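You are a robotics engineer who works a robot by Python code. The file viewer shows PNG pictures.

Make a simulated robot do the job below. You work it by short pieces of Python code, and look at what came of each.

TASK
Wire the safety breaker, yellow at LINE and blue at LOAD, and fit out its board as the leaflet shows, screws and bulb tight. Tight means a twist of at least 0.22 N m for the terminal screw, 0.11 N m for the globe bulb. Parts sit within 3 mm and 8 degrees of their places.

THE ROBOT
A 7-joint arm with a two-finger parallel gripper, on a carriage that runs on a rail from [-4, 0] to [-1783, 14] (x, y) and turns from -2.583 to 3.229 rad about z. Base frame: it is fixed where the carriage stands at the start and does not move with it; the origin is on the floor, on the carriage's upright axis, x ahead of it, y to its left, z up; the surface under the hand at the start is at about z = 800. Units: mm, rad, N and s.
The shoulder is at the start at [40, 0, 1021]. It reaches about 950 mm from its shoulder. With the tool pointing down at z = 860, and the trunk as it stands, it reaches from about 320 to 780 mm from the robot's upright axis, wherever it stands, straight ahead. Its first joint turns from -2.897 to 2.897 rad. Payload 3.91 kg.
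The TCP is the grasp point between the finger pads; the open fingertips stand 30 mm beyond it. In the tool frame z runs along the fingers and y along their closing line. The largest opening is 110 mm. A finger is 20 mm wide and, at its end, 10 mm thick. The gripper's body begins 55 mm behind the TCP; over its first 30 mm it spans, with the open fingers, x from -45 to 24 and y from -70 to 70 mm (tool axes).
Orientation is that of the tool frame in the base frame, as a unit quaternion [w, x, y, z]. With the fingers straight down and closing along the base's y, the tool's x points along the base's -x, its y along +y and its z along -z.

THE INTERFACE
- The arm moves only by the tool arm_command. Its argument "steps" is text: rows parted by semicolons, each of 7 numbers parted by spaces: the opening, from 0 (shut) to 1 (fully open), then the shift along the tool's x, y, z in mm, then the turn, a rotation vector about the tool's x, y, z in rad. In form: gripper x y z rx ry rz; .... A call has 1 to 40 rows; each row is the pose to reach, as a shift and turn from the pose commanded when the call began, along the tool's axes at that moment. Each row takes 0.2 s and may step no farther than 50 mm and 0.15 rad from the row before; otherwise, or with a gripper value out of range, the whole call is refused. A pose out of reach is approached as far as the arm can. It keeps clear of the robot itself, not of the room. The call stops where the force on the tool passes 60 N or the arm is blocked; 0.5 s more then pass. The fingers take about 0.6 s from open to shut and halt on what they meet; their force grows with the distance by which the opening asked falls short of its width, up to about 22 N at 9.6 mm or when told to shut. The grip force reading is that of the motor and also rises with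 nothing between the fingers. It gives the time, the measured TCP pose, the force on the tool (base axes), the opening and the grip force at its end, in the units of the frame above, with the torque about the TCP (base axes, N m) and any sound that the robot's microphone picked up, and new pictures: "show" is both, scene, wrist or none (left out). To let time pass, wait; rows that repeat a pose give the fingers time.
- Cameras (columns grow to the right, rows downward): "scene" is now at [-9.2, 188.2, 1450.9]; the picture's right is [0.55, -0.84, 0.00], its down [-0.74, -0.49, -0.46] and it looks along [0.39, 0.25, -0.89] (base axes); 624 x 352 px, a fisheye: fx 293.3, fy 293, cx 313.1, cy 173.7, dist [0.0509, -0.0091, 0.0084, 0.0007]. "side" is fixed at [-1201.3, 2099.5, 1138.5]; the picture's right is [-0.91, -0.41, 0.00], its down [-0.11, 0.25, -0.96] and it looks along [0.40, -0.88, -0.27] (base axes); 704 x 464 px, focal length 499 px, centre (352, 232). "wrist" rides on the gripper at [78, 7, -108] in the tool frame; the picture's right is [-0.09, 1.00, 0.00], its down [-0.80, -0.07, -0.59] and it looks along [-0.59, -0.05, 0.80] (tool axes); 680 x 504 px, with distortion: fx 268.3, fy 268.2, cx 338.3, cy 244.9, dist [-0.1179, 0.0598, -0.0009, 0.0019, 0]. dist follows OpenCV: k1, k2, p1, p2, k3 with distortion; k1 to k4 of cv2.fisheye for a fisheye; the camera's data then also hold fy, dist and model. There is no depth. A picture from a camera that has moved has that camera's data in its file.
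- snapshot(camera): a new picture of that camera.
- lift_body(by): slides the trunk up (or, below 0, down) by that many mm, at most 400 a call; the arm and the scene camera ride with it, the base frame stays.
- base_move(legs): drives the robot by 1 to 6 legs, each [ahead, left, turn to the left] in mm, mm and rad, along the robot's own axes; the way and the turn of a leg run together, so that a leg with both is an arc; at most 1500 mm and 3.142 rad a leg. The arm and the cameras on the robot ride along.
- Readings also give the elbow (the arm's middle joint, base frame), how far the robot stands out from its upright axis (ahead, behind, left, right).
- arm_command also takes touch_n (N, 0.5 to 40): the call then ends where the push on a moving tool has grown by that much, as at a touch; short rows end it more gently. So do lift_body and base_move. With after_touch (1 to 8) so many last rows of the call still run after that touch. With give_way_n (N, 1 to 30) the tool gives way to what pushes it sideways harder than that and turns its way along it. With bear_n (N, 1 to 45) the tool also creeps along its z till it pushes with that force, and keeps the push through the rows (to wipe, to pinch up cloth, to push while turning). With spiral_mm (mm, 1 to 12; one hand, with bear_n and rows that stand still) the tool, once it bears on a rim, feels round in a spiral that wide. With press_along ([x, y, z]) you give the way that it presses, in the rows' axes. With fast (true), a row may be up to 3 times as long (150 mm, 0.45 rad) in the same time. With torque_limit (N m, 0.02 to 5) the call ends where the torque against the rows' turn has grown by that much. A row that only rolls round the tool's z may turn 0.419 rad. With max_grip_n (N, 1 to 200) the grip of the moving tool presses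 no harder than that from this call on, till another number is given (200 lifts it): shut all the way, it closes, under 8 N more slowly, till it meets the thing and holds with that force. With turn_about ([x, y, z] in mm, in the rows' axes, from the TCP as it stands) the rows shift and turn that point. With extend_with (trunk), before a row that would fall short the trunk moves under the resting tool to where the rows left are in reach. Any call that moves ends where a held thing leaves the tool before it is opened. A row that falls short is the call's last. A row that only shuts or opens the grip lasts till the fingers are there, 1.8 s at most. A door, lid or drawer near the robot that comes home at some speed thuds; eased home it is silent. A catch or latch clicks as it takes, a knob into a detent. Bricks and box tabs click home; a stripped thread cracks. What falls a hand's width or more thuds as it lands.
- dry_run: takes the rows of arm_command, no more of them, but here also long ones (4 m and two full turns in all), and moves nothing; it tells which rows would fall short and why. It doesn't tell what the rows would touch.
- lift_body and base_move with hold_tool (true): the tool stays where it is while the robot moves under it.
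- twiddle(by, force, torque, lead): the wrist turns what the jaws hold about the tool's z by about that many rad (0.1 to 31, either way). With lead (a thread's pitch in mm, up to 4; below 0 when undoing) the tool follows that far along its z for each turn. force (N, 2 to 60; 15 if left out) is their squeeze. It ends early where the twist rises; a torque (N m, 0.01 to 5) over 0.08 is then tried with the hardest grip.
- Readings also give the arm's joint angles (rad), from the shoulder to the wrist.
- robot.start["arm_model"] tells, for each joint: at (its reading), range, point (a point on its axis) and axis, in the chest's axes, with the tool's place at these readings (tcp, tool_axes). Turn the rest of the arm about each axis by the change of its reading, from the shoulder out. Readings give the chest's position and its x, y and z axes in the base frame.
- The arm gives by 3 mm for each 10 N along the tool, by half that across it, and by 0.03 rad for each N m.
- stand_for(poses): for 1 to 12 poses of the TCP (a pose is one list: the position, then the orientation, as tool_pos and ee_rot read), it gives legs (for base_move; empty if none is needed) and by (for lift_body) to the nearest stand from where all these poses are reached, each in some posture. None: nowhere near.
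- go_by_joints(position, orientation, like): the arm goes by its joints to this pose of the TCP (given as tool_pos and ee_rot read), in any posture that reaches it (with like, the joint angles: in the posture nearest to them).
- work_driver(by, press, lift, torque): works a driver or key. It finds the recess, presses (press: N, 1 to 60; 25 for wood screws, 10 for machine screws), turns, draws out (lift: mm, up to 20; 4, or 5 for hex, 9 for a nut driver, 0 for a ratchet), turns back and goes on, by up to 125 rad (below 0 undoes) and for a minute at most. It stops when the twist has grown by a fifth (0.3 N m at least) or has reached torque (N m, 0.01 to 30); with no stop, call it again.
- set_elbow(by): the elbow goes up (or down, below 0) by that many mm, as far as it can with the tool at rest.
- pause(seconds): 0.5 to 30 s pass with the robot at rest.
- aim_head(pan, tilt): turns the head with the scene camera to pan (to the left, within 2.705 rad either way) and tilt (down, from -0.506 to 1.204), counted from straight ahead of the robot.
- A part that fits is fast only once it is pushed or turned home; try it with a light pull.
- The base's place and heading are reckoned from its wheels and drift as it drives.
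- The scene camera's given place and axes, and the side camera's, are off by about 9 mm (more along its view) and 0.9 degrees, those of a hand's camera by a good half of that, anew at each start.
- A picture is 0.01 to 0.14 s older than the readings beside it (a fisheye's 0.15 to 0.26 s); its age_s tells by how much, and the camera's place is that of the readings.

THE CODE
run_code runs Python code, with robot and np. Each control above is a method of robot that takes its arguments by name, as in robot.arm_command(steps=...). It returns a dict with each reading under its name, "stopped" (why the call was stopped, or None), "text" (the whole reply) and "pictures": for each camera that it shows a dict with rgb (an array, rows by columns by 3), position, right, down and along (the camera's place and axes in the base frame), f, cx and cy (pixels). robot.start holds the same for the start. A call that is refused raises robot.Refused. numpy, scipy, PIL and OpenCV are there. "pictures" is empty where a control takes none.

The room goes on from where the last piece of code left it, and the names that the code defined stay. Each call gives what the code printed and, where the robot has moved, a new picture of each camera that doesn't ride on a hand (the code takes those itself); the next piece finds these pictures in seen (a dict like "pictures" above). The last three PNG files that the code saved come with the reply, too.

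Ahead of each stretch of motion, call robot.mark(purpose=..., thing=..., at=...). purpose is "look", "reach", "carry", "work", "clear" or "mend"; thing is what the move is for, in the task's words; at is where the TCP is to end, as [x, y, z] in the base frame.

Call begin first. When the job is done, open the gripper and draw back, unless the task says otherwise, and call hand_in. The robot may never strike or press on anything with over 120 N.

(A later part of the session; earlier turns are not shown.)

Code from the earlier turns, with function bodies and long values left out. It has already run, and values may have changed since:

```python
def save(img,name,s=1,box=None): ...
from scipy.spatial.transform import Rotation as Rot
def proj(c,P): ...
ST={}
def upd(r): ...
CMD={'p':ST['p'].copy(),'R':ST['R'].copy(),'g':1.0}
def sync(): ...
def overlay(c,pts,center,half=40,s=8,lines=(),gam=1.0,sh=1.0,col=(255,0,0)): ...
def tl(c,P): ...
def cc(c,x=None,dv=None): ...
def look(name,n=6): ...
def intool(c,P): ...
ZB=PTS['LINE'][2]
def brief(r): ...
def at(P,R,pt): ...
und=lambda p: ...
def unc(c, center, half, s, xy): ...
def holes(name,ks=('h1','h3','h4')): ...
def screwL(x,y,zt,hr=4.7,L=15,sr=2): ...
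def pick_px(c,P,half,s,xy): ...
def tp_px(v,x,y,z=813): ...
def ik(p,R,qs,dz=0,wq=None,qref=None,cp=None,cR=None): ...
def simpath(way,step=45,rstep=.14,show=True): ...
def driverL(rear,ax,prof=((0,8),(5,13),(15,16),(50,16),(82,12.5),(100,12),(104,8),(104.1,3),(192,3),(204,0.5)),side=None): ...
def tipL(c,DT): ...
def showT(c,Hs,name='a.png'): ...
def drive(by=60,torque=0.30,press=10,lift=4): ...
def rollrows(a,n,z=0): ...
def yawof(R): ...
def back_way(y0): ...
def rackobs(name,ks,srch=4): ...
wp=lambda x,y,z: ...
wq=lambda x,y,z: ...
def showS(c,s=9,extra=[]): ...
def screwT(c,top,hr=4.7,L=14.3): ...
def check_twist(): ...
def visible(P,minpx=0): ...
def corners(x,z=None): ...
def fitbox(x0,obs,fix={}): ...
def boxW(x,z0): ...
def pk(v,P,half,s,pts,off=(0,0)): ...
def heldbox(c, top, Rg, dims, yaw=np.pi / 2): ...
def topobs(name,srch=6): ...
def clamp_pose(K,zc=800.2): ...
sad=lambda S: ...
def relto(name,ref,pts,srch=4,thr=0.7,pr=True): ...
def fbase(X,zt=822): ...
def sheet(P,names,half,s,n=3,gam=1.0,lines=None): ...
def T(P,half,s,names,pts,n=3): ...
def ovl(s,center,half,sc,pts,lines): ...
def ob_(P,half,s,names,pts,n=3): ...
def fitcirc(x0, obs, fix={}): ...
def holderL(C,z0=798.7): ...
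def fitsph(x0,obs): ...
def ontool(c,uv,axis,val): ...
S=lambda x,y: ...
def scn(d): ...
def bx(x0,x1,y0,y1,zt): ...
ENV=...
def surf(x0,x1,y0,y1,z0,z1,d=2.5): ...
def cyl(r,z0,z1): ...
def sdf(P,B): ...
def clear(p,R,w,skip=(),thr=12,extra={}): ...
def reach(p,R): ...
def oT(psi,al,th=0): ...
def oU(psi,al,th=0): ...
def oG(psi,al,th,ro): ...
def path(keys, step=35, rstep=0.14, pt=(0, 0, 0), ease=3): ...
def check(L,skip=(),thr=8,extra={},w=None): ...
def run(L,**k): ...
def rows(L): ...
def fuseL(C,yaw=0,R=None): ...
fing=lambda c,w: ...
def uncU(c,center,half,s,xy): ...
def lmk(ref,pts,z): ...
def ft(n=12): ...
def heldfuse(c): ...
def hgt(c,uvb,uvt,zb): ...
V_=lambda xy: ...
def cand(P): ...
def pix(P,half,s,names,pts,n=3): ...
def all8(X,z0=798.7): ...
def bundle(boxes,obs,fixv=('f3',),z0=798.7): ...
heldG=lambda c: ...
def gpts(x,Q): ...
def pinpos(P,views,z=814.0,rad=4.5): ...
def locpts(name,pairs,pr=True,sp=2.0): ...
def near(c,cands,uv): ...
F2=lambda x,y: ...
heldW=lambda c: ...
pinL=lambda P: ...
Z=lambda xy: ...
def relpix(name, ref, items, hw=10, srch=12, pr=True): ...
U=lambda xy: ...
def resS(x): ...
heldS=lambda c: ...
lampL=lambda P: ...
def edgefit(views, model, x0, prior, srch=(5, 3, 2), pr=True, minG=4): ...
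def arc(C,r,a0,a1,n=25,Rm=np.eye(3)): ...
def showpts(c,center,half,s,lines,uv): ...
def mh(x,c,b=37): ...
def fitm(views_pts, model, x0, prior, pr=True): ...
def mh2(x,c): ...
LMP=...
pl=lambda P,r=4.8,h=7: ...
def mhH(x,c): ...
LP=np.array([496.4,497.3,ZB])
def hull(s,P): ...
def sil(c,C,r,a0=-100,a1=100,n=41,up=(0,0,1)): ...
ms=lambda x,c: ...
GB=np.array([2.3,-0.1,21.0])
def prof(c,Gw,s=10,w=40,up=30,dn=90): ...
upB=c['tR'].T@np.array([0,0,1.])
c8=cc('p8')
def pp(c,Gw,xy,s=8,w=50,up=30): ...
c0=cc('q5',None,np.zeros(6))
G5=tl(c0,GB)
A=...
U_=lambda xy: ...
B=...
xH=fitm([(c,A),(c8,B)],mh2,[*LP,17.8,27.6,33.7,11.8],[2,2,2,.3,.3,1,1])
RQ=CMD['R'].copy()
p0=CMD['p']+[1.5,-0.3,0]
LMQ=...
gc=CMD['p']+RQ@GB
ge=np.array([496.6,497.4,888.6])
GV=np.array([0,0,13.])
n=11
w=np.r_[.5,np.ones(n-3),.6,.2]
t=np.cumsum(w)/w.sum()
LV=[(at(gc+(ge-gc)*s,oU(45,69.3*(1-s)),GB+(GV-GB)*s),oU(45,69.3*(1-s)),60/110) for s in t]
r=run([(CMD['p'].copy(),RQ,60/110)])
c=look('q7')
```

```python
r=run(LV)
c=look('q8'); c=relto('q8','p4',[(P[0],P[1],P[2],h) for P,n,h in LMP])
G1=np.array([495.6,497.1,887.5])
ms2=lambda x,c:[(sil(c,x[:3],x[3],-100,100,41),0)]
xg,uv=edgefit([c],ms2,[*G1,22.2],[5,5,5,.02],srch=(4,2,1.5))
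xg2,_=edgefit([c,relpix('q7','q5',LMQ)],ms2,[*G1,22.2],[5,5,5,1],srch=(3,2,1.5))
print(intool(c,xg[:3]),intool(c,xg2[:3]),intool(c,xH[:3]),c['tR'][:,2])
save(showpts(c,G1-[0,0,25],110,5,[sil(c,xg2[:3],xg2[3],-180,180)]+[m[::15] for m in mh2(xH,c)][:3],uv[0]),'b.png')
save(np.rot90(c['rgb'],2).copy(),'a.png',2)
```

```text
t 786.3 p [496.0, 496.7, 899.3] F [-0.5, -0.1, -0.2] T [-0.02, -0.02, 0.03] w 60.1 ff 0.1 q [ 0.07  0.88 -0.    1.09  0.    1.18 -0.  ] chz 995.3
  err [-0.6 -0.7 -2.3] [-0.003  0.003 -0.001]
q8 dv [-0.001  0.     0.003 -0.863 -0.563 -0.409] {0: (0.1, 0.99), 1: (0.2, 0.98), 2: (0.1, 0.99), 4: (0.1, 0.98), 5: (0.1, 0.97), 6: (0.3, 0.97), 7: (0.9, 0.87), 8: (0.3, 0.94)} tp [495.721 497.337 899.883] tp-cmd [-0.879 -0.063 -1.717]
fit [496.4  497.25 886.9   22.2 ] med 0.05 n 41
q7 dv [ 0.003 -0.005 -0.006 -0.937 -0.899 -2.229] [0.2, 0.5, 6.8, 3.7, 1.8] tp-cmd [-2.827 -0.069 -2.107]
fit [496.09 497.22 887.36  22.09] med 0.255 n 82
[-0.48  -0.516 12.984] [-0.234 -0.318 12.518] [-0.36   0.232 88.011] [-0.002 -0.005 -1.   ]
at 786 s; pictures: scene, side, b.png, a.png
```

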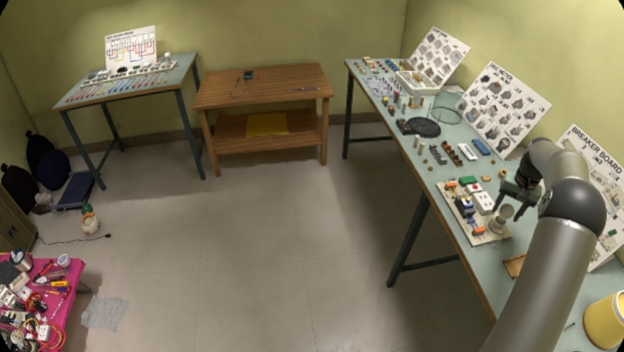

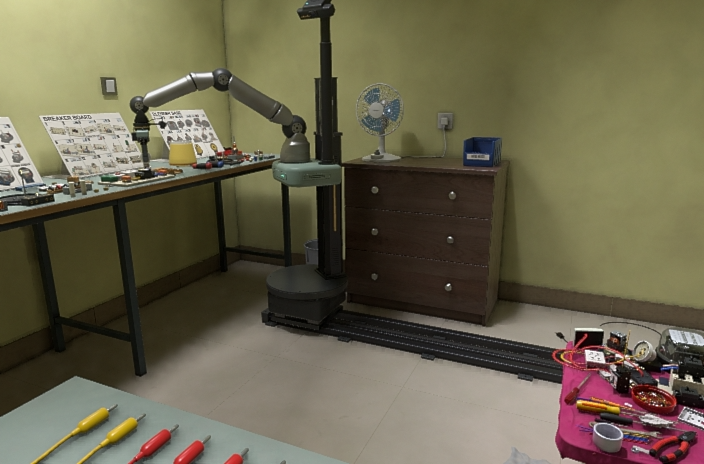

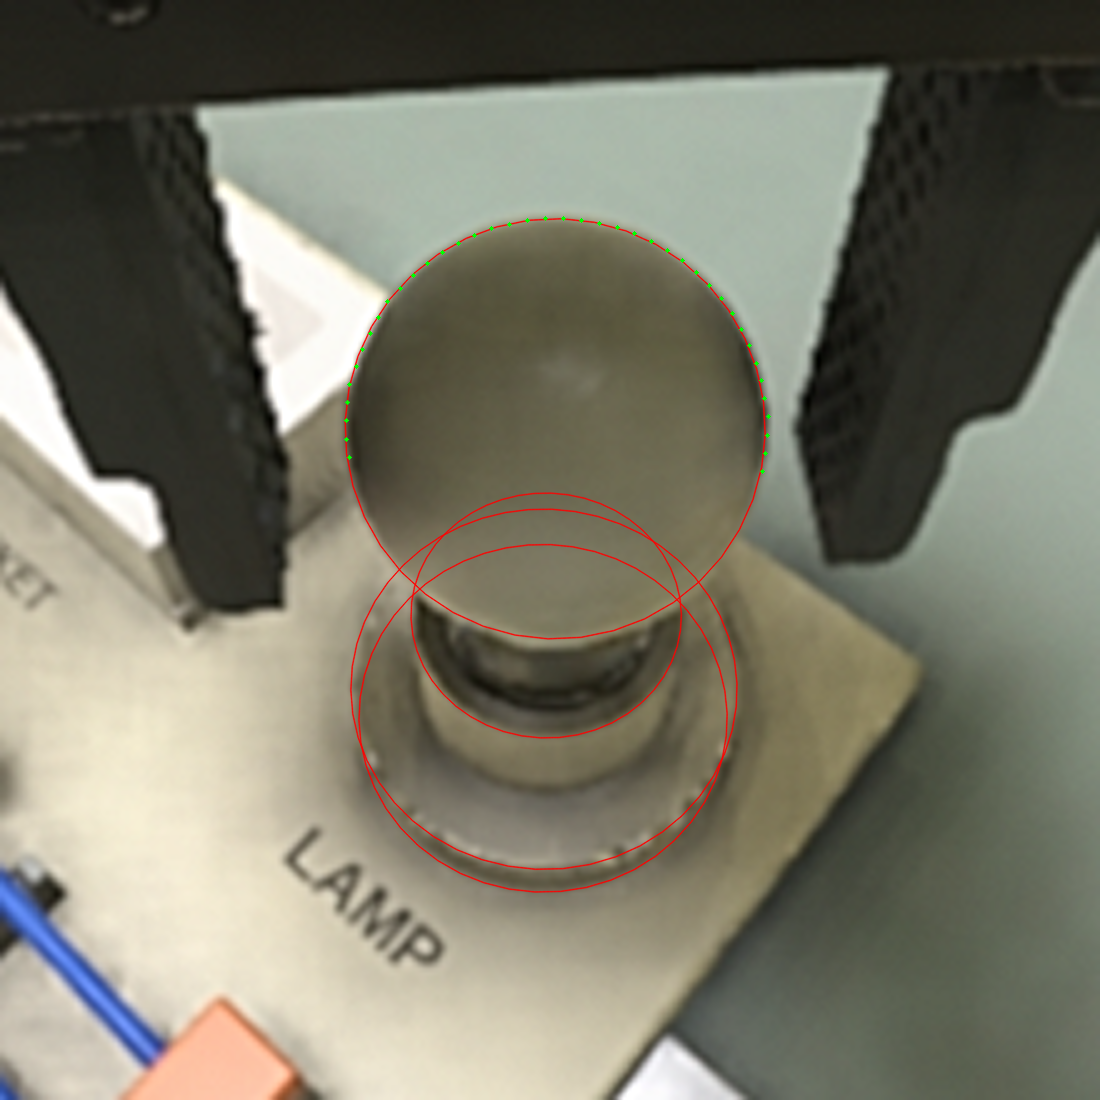

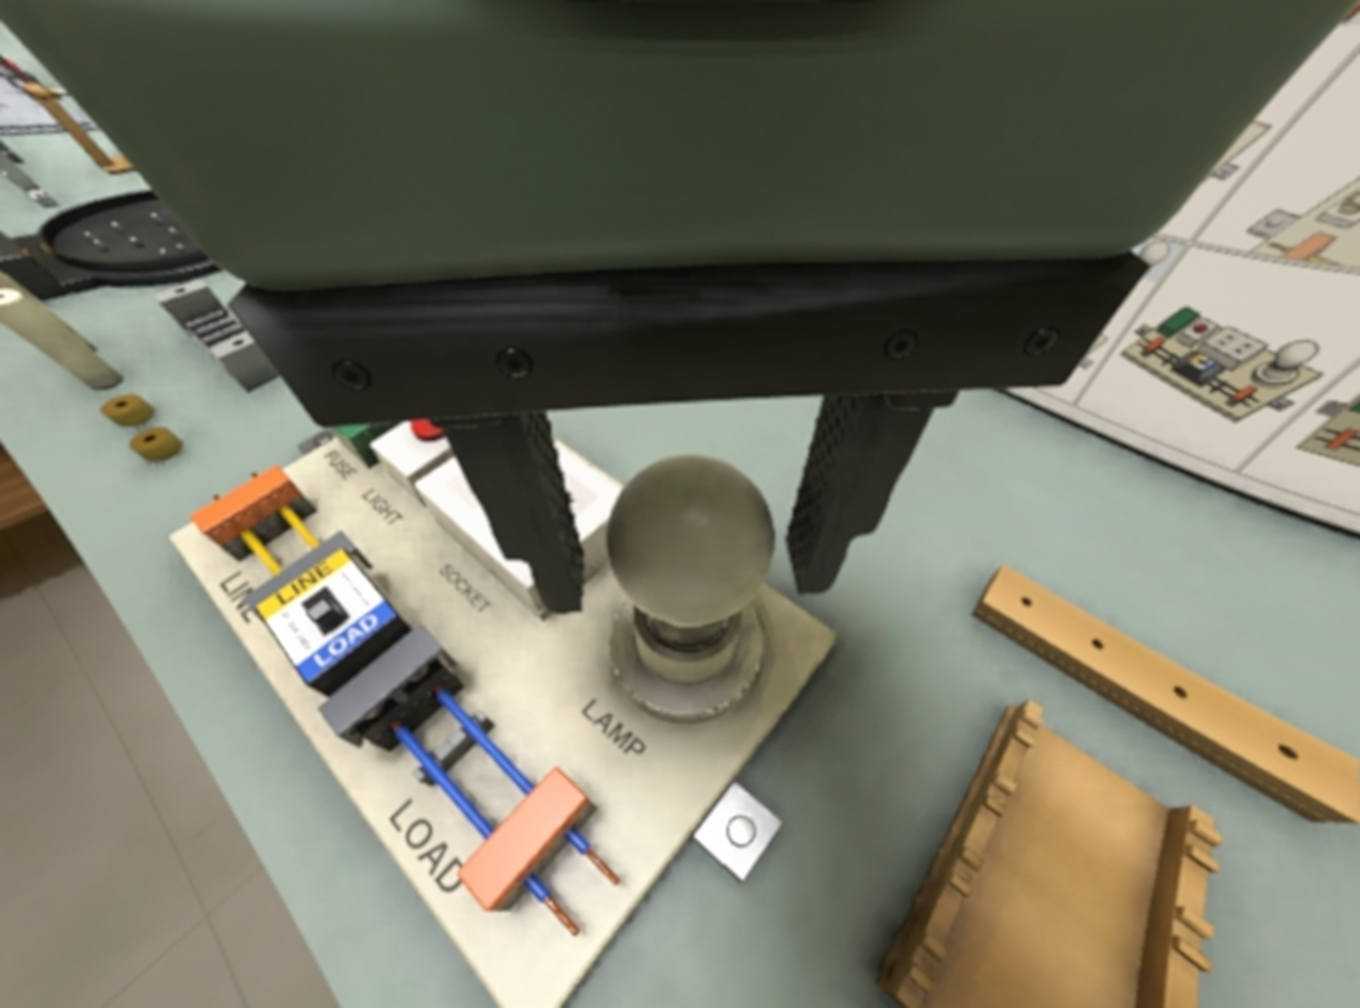

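```python
robot.mark(purpose='work',thing='globe bulb',at=[496.3,497.2,892])
r=upd(robot.twiddle(by=6.5,force=12,torque=0.16,lead=3.6)); brief(r); sync()
c=look('q9'); print(np.degrees(np.arctan2(-c['tR'][1,0],-c['tR'][0,0])))
c=relto('q9','q8',[(P[0],P[1],P[2],h) for P,n,h in LMP])
xg3,uv=edgefit([c],ms2,[496.2,497.2,884,22.2],[5,5,5,.02],srch=(5,2,1.5)); print(intool(c,xg3[:3]))
save(np.rot90(c['rgb'],2).copy(),'a.png',2)
```

```text
t 812.6 p [496.3, 498.2, 897.7] F [-0.4, 0.4, 0.5] T [-0.03, -0.01, 0.01] w 65.0 ff 0.0 q [ 0.05  0.88 -0.04  1.09  0.02  1.17  0.2 ] chz 995.3
  > mean force: [0.06, 0.19, 0.04]
  > fingers rolled: 6.493
  > strokes: 4
32.43261460893752
q9 dv [-0.001 -0.     0.001 -0.883 -0.187 -0.237] {0: (0.1, 0.99), 1: (0.1, 0.99), 2: (0.1, 1.0), 3: (0.4, 0.87), 4: (0.1, 1.0), 5: (0.1, 0.98), 6: (0.2, 0.98), 7: (0.4, 0.99), 8: (0.4, 0.81)} tp [496.419 497.36  897.417] tp-cmd [ 0.119 -0.84  -0.283]
fit [496.29 496.97 882.99  22.2 ] med 0.04 n 41
[ 0.356 -0.15  14.432]
at 813 s; pictures: scene, side, a.png
```

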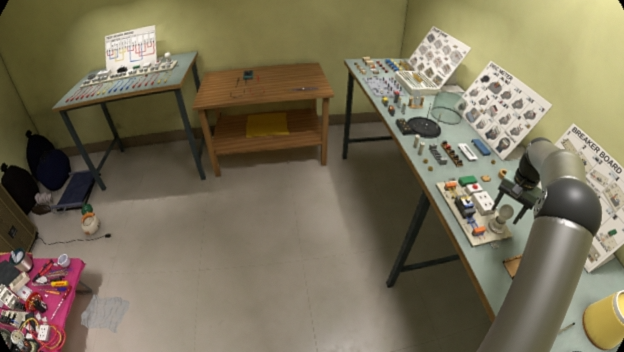

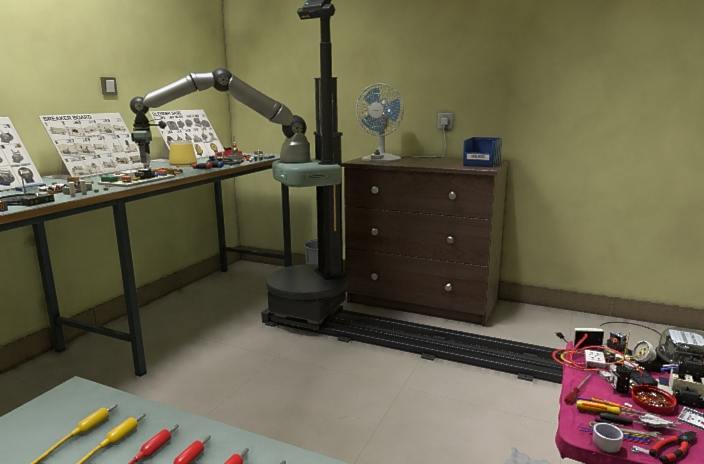

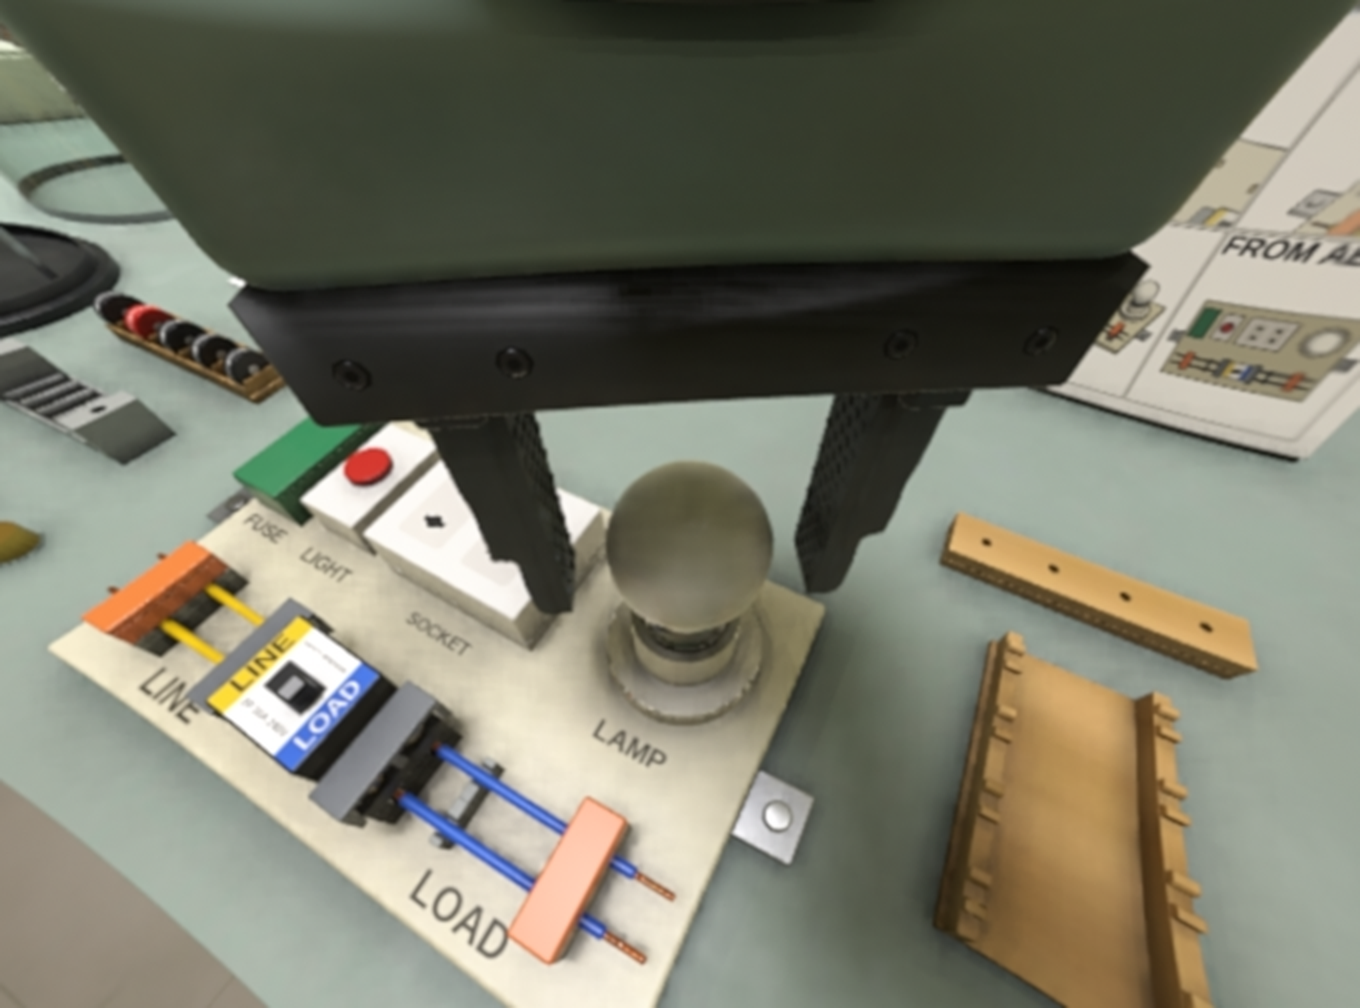

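```python
r=upd(robot.twiddle(by=18,force=12,torque=0.16,lead=3.6)); brief(r); print(r['text'][-500:]); sync()
c=look('q10'); print(np.degrees(np.arctan2(-c['tR'][1,0],-c['tR'][0,0])))
c=relto('q10','q9',[(P[0],P[1],P[2],h) for P,n,h in LMP])
xg4,uv=edgefit([c],ms2,[496.2,497.2,c['tp'][2]-15,22.2],[5,5,5,.02],srch=(6,2,1.5)); print(intool(c,xg4[:3]))
save(np.rot90(c['rgb'],2).copy(),'a.png',2)
```

```text
t 873.5 p [494.6, 498.1, 891.4] F [-0.9, -0.3, -1.0] T [-0.02, -0.01, 0.01] w 65.0 ff 0.1 q [-0.19  0.93 -0.5   1.12  0.42  1.18  2.3 ] chz 995.3
  > mean force: [-0.19, -0.09, -0.08]
  > fingers rolled: 17.994
  > strokes: 7
mean force: [-0.19, -0.09, -0.08]
torque: [-0.02, -0.01, 0.01]
gripper_width: 65.0
finger_force: 0.1
joint angles: [-0.19, 0.93, -0.504, 1.115, 0.417, 1.185, 2.302]
elbow: [202.6, 300.9, 1195.4]
trunk travel left (down, up): [-441.0, 149.0]
robot x, y, heading: [-3.5, 0.2, 0.859]
stands out: [796.0, 1386.0, 1590.0, 233.0]
chest position: [0.7, -0.1, 995.3]
chest axes: [[0.6568, 0.7541, 0.0], [-0.7541, 0.6568, 0.0], [0.0, 0.0, 1.0]]
head pan, tilt: [0.548, 0.721]
fingers rolled: 17.994
strokes: 7
-99.56030268147816
q10 dv [-0.001 -0.001  0.001 -0.695  0.7   -0.628] {0: (0.3, 0.99), 1: (0.1, 0.76), 2: (0.2, 0.93), 3: (0.2, 0.73), 4: (1.4, 0.76), 5: (0.2, 0.92), 6: (0.4, 0.92)} tp [494.984 497.001 890.372] tp-cmd [ 0.384 -1.099 -1.028]
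fit [494.78 495.77 874.64  22.2 ] med 0.31 n 37
[-1.195 -0.263 15.736]
at 874 s; pictures: scene, side, a.png
```

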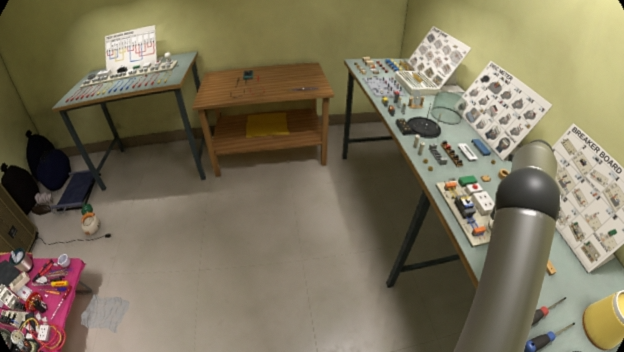

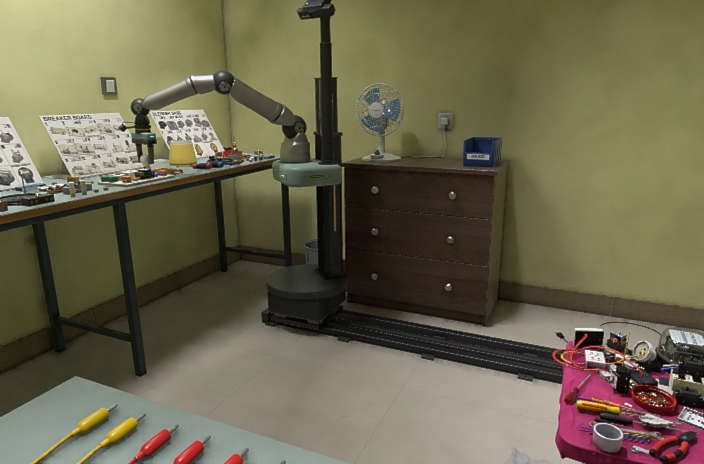

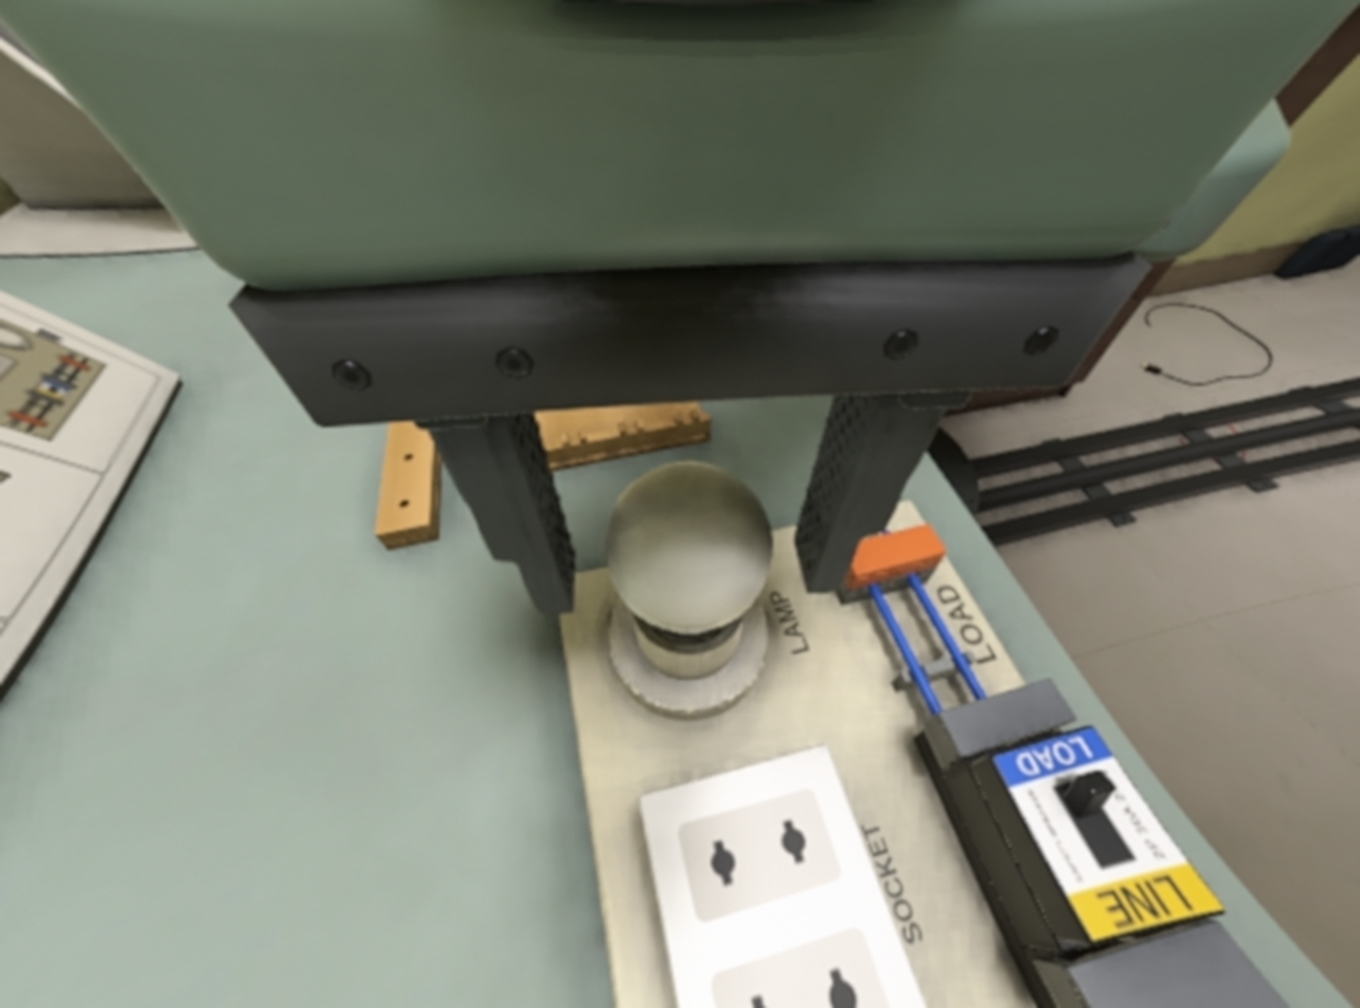

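```python
print(r['text'])
LMR=LMP[:7]+[((540,457,ZB),(0,0,1),6),((382,457,ZB),(0,0,1),6),((416,598,850),(0,0,1),8),((497,568,838),(0,0,1),16)]
c=relto('q10','p4',[(P[0],P[1],P[2],h) for P,n,h in LMR])
c=relto('q10','g3',[(P[0],P[1],P[2],h) for P,n,h in LMR[:-1]])
xg4,uv=edgefit([c],ms2,[496.2,497.2,876,22.2],[5,5,5,.02],srch=(3,2,1.5)); print(intool(c,xg4[:3]))
ims=[overlay(cc(k),[],(496,497,850),75,6,[m[::15] for m in mh2(xH,c)][:3],gam=.7) for k in('q9','q10')]
ims2=[overlay(cc(k),[],(496,497,850),75,6,[],gam=.7) for k in('q9','q10')]
save(np.vstack([np.hstack(ims),np.hstack(ims2)]),'a.png')
save(showpts(c,(496,497,865),75,6,[sil(c,xg4[:3],xg4[3],-180,180)],uv[0]),'b.png')
```

```text
clock: 873.5
tool_pos: [494.6, 498.1, 891.4]
ee_rot: [0.007, 0.764, 0.645, 0.003]
wrist_force: [-0.9, -0.3, -1.0]
mean force: [-0.19, -0.09, -0.08]
torque: [-0.02, -0.01, 0.01]
gripper_width: 65.0
finger_force: 0.1
joint angles: [-0.19, 0.93, -0.504, 1.115, 0.417, 1.185, 2.302]
elbow: [202.6, 300.9, 1195.4]
trunk travel left (down, up): [-441.0, 149.0]
robot x, y, heading: [-3.5, 0.2, 0.859]
stands out: [796.0, 1386.0, 1590.0, 233.0]
chest position: [0.7, -0.1, 995.3]
chest axes: [[0.6568, 0.7541, 0.0], [-0.7541, 0.6568, 0.0], [0.0, 0.0, 1.0]]
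head pan, tilt: [0.548, 0.721]
fingers rolled: 17.994
strokes: 7
q10 dv [-0.003  0.    -0.001 -0.562  0.817 -0.354] {0: (0.5, 0.98), 1: (0.3, 0.78), 2: (0.3, 0.94), 4: (1.4, 0.71), 5: (0.5, 0.9), 6: (1.1, 0.93), 8: (4.6, 1.0)} tp [495.117 497.118 890.646] tp-cmd [ 0.517 -0.982 -0.754]
q10 dv [-0.     0.     0.001 -0.552  0.542 -0.767] {0: (0.2, 0.98), 1: (0.2, 0.78), 2: (0.2, 0.95), 3: (0.1, 0.86), 4: (1.0, 0.8), 5: (0.8, 0.9), 9: (14.3, 1.0)} tp [495.127 496.843 890.234] tp-cmd [ 0.527 -1.257 -1.166]
fit [494.92 495.65 874.52  22.2 ] med 0.31 n 37
[-1.173 -0.267 15.712]
at 874 s; pictures: a.png, b.png
```

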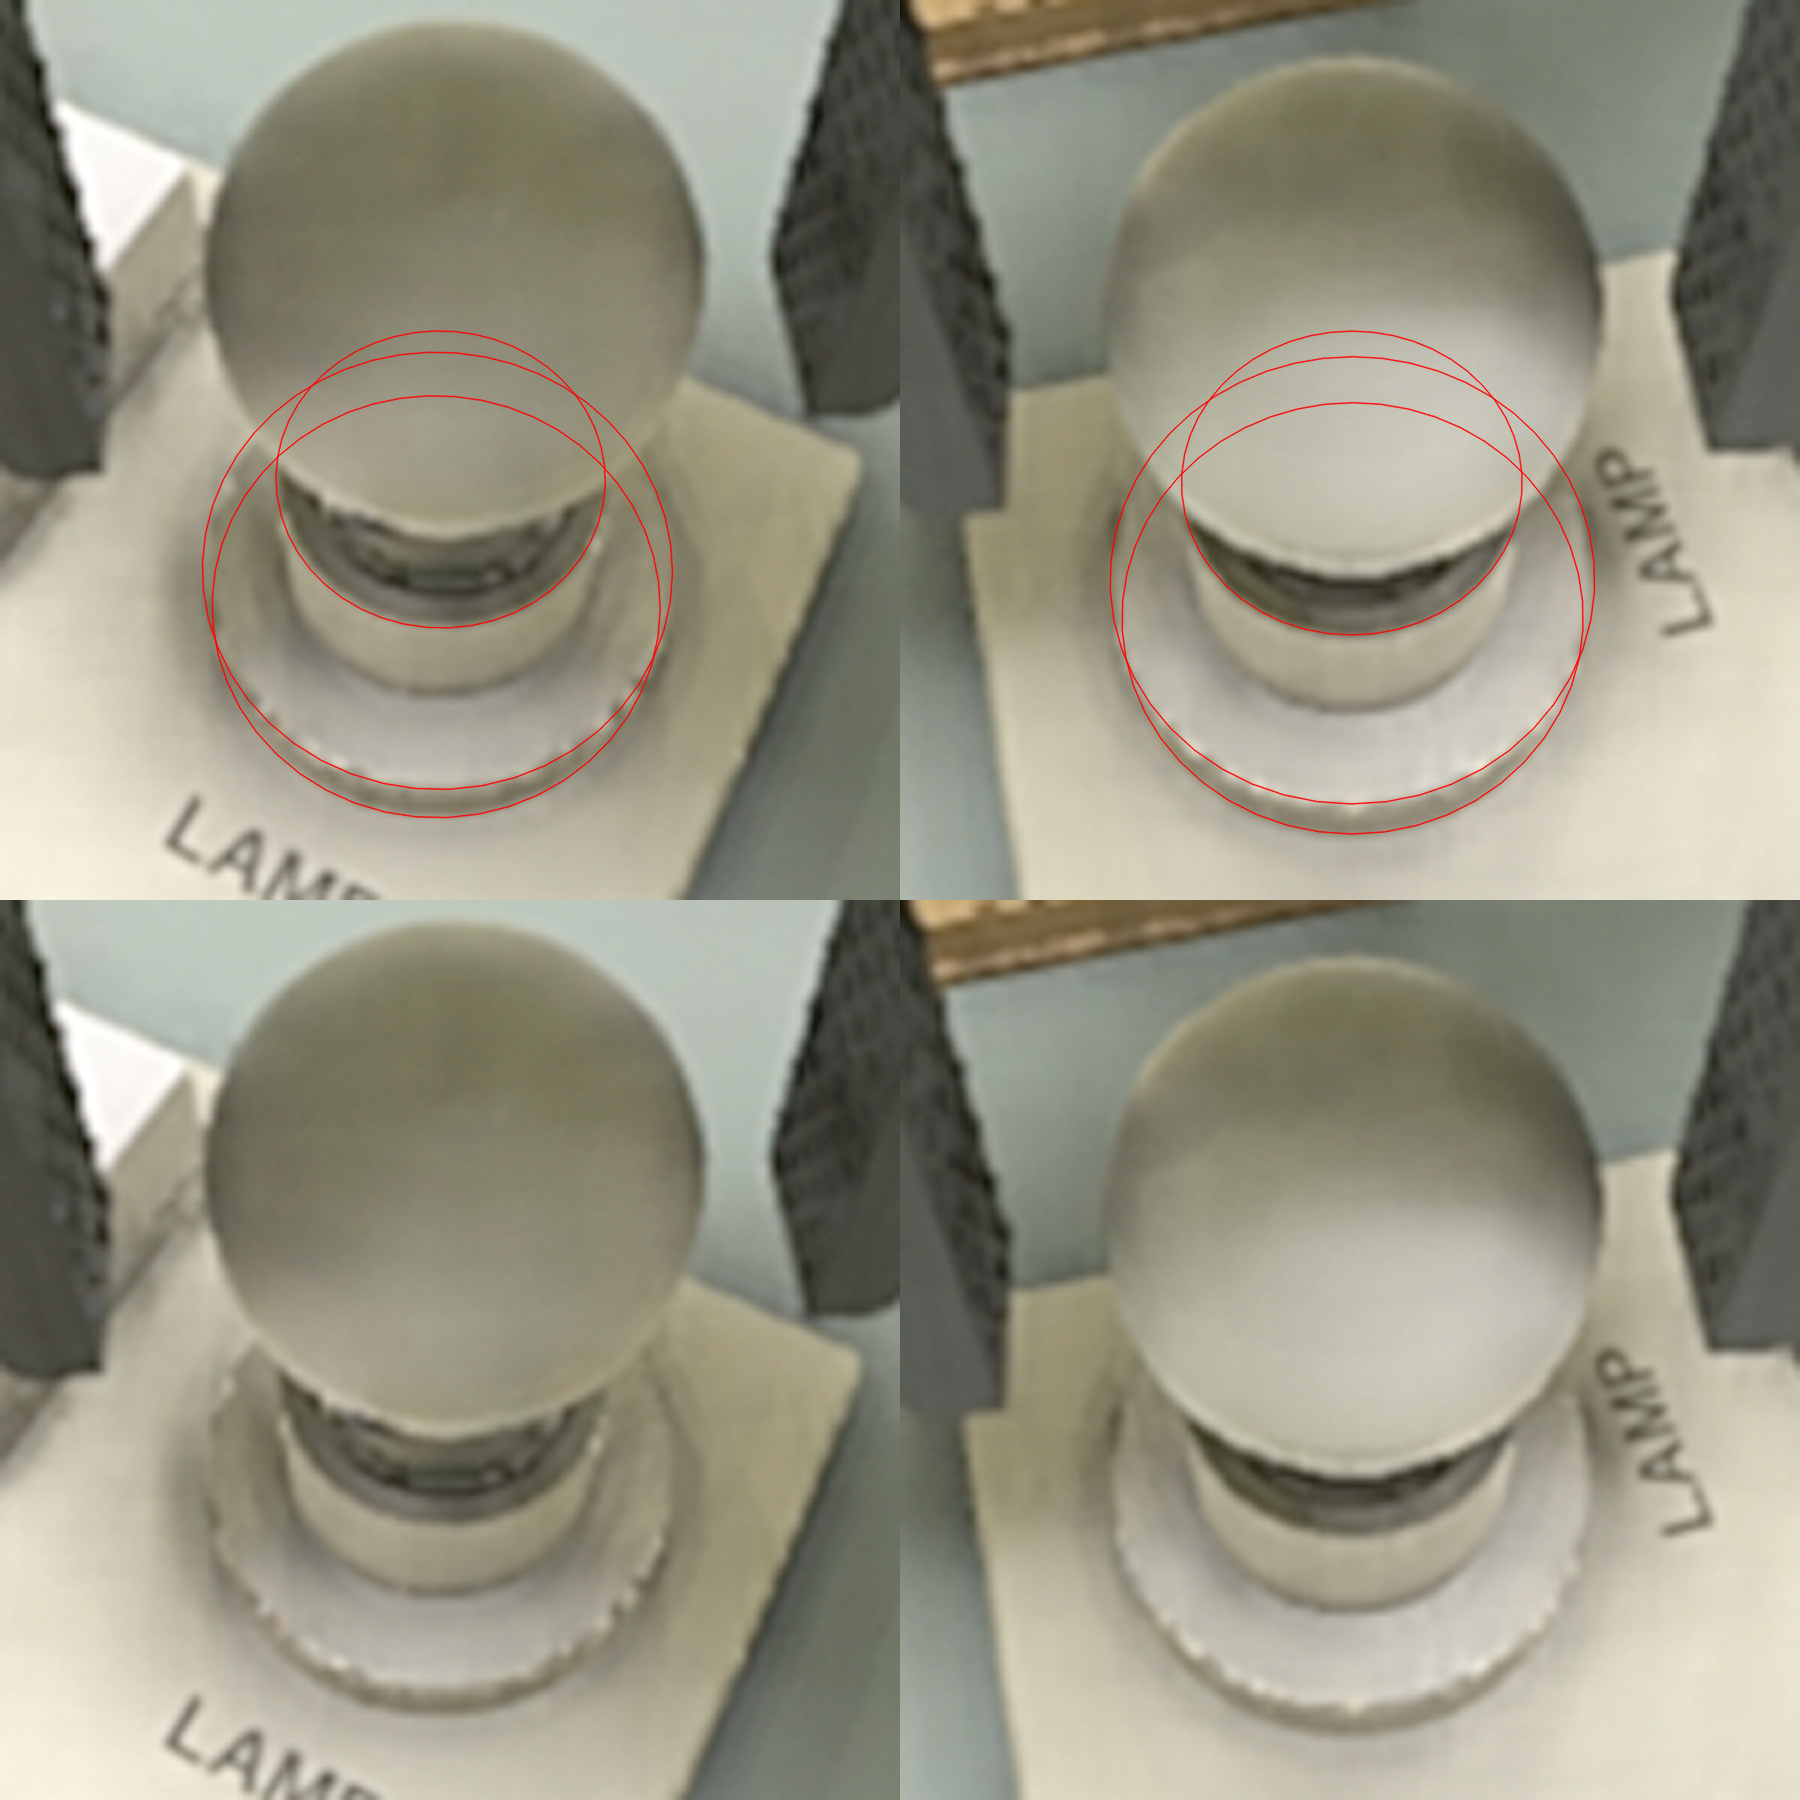

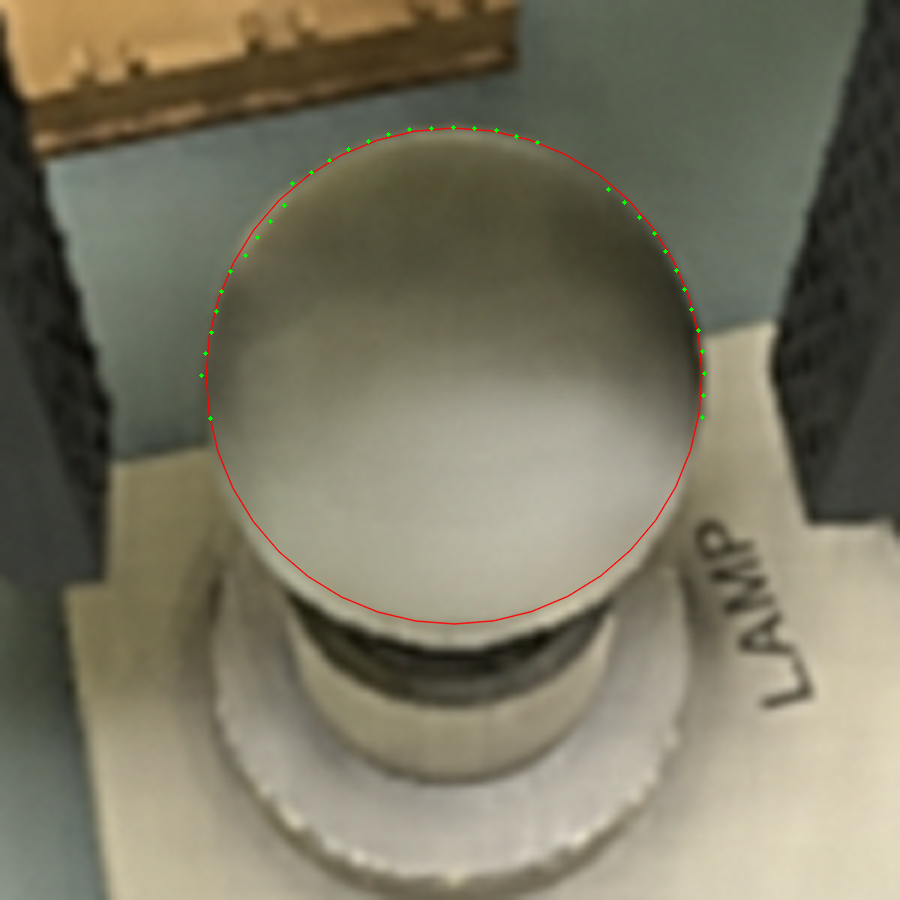

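```python
Rz_=lambda a:Rot.from_euler('z',a).as_matrix()
psi=np.degrees(np.arctan2(-ST['R'][1,0],-ST['R'][0,0])); R0_=oU(psi,0); p=CMD['p']+[0.6,0.3,0.3]
r=run([(p,R0_,50/110),(p,R0_,0)],max_grip_n=18)
T0=np.array(r['torque'])
r=run([(p-[0,0,2.5*a/6.283],R0_@Rz_(a),0) for a in(0.06,0.15,0.27,0.39,0.5,0.6)],torque_limit=0.15)
print('turned',Rot.from_matrix(R0_.T@ST['R']).as_rotvec())
```

```text
t 874.6 p [495.2, 498.2, 891.8] F [-0.3, 0.7, -0.9] T [0.05, 0.03, -0.01] w 42.6 ff 16.3 q [-0.18  0.94 -0.5   1.1   0.42  1.2   2.29] chz 995.3
  err [-0.  -0.2  0.1] [-0.001  0.002  0.007]
t 876.7 p [495.3, 497.9, 891.8] F [-0.3, 1.2, -0.5] T [0.1, -0.01, 0.0] w 42.6 ff 16.6 q [-0.23  0.96 -0.61  1.1   0.52  1.23  2.84] chz 995.3
  err [ 0.1   -0.5    0.339] [-0.001  0.002  0.008]
turned [ 0.001 -0.002  0.592]
at 877 s; pictures: scene, side
```

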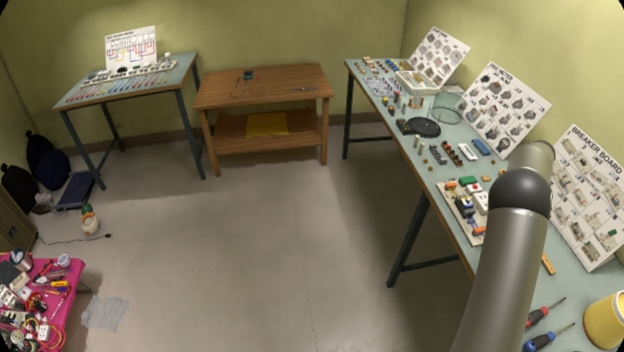

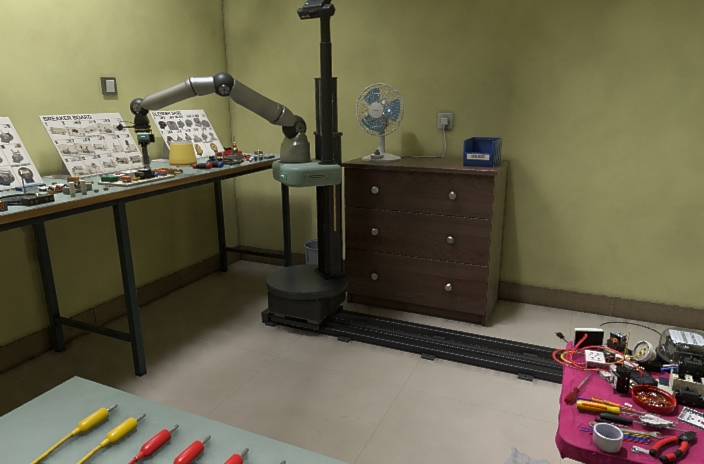

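```python
c=look('q11')
r=upd(robot.twiddle(by=9,force=12,torque=0.16,lead=2.6)); brief(r); sync()
c=look('q12'); print(np.degrees(np.arctan2(-c['tR'][1,0],-c['tR'][0,0])))
c=relto('q12','g3',[(P[0],P[1],P[2],h) for P,n,h in LMR[:7]])
msA=lambda x,c:[(sil(c,x[:3],x[3],-100,100,41),0)]
xg5,uv=edgefit([c],msA,[495.7,497.3,c['tp'][2]-14,22.2],[.2,.2,5,.2],srch=(5,2,1.5)); print(intool(c,xg5[:3]))
for k,z in(('q8',887),('q9',883),('q10',877)): edgefit([cc(k)],msA,[495.7,497.3,z,22.2],[.2,.2,5,.2],srch=(3,2,1.5))
save(np.rot90(c['rgb'],2).copy(),'a.png',2)
```

```text
t 913.7 p [496.3, 497.8, 891.3] F [-0.1, 0.1, 0.3] T [-0.02, 0.01, -0.02] w 65.2 ff 0.0 q [-0.19  0.94 -0.52  1.11  0.46  1.2   2.45] chz 995.3
  > mean force: [0.18, 0.2, 0.1]
  > fingers rolled: 9.006
  > strokes: 4
-109.47860358604062
q12 dv [-0.    -0.    -0.001  2.242 -0.583  2.056] {0: (1.1, 0.95), 1: (3.3, 0.74), 2: (0.1, 0.92), 3: (0.2, 0.82), 4: (0.2, 0.84), 5: (0.5, 0.79)} tp [498.552 496.619 893.239] tp-cmd [ 2.252 -1.181  1.939]
fit [498.74 497.28 879.06  22.15] med 0.23 n 32
[ 0.561  0.102 14.185]
fit [496.35 497.22 886.96  22.19] med 0.045 n 41
fit [495.77 496.73 883.79  22.07] med 0.03 n 41
fit [495.36 497.3  877.01  21.77] med 0.315 n 37
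at 914 s; pictures: scene, side, a.png
```

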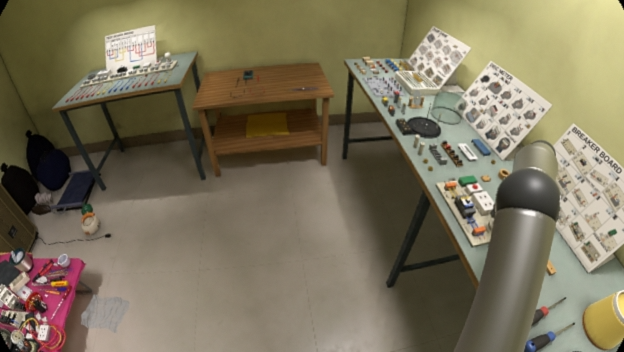

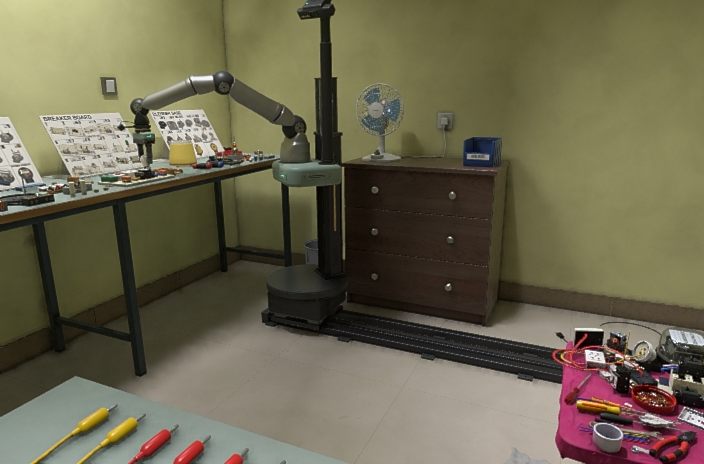

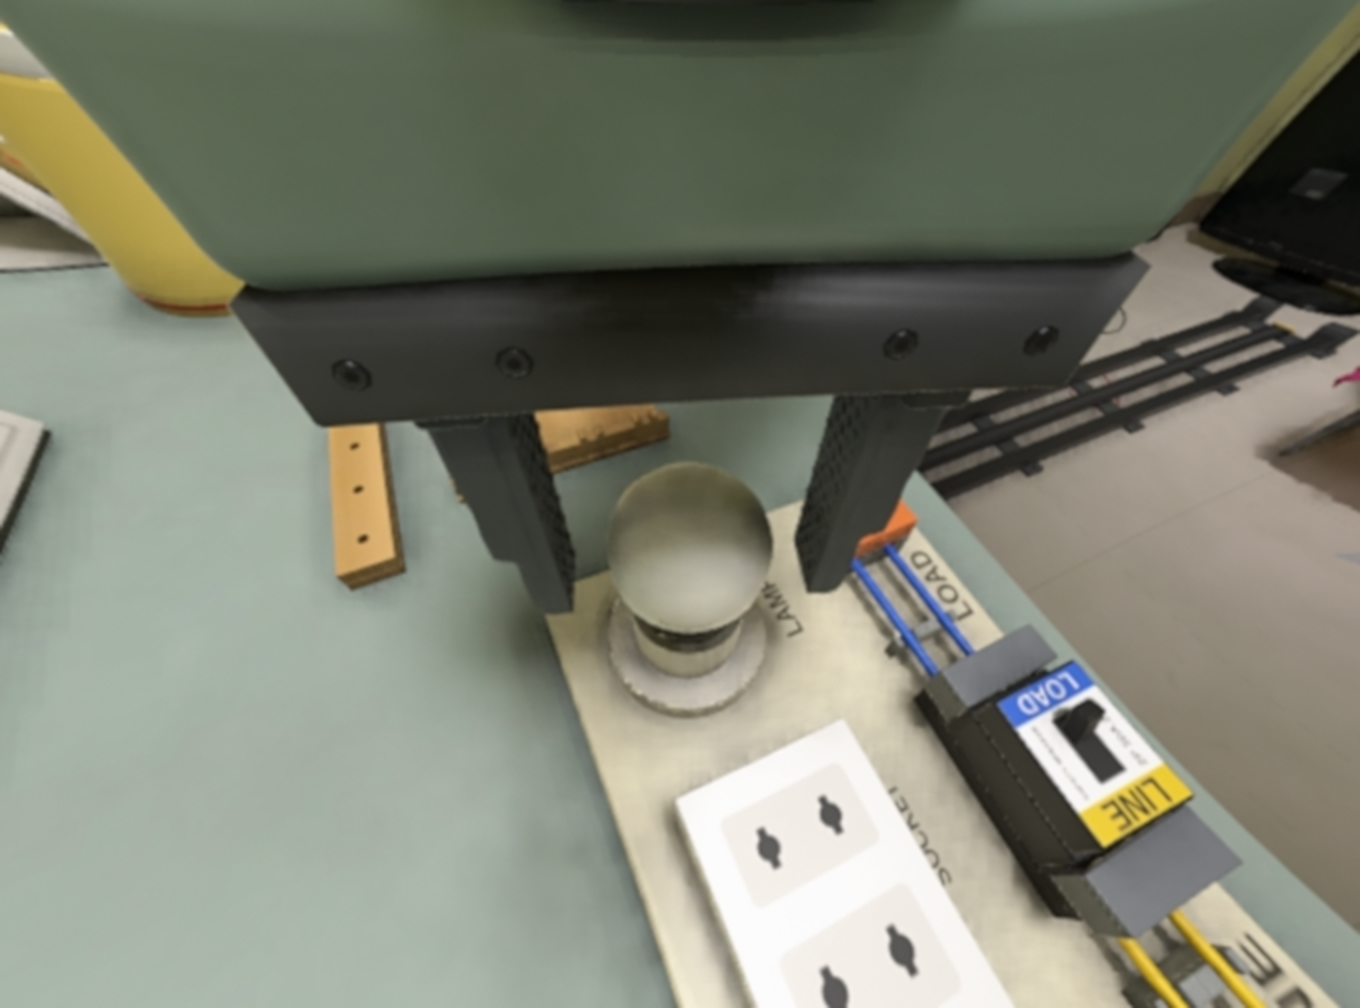

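```python
robot.mark(purpose='mend',thing='lamp holder',at=[496.2,497.3,890.5])
psi=np.degrees(np.arctan2(-ST['R'][1,0],-ST['R'][0,0])); p0=CMD['p'].copy(); p=np.array([496.3,497.3,891.5])
t=np.cumsum([.5,1,1,1,1,1,1,.6,.2]); t/=t[-1]
r=run([(p0+(p-p0)*s,oU(psi+(45-psi)*s,0),56/110) for s in t])
c=look('q13'); c=relto('q13','q8',[(P[0],P[1],P[2],h) for P,n,h in LMP])
xg6,uv=edgefit([c],msA,[495.7,497.3,877,22.2],[5,5,5,.02],srch=(4,2,1.5)); print(intool(c,xg6[:3]),intool(c,xH[:3]))
ims=[overlay(cc(k),[],(496,497,845),65,7,[m[::15] for m in mh2(xH,c)][:3],gam=.7) for k in('q8','q13')]
save(np.hstack(ims),'a.png')
```

```text
t 915.9 p [495.1, 497.2, 892.2] F [0.0, 0.5, 0.3] T [0.0, 0.03, 0.01] w 56.0 ff 0.1 q [ 0.08  0.88  0.02  1.11 -0.02  1.15  0.01] chz 995.3
  err [-1.2 -0.1  0.7] [-0.001 -0.003  0.003]
q13 dv [ 0.    -0.001  0.001  0.932  0.338 -0.309] {0: (0.0, 1.0), 1: (0.1, 0.99), 2: (0.0, 1.0), 3: (0.1, 0.99), 4: (0.1, 1.0), 5: (0.1, 0.99), 6: (0.1, 0.98), 7: (0.0, 0.98), 8: (0.1, 0.98)} tp [495.328 496.246 891.431] tp-cmd [-0.972 -1.054 -0.069]
fit [496.64 497.71 875.39  22.2 ] med 0.04 n 41
[-1.91   0.156 16.042] [-0.735  0.831 79.559]
at 916 s; pictures: scene, side, a.png
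```

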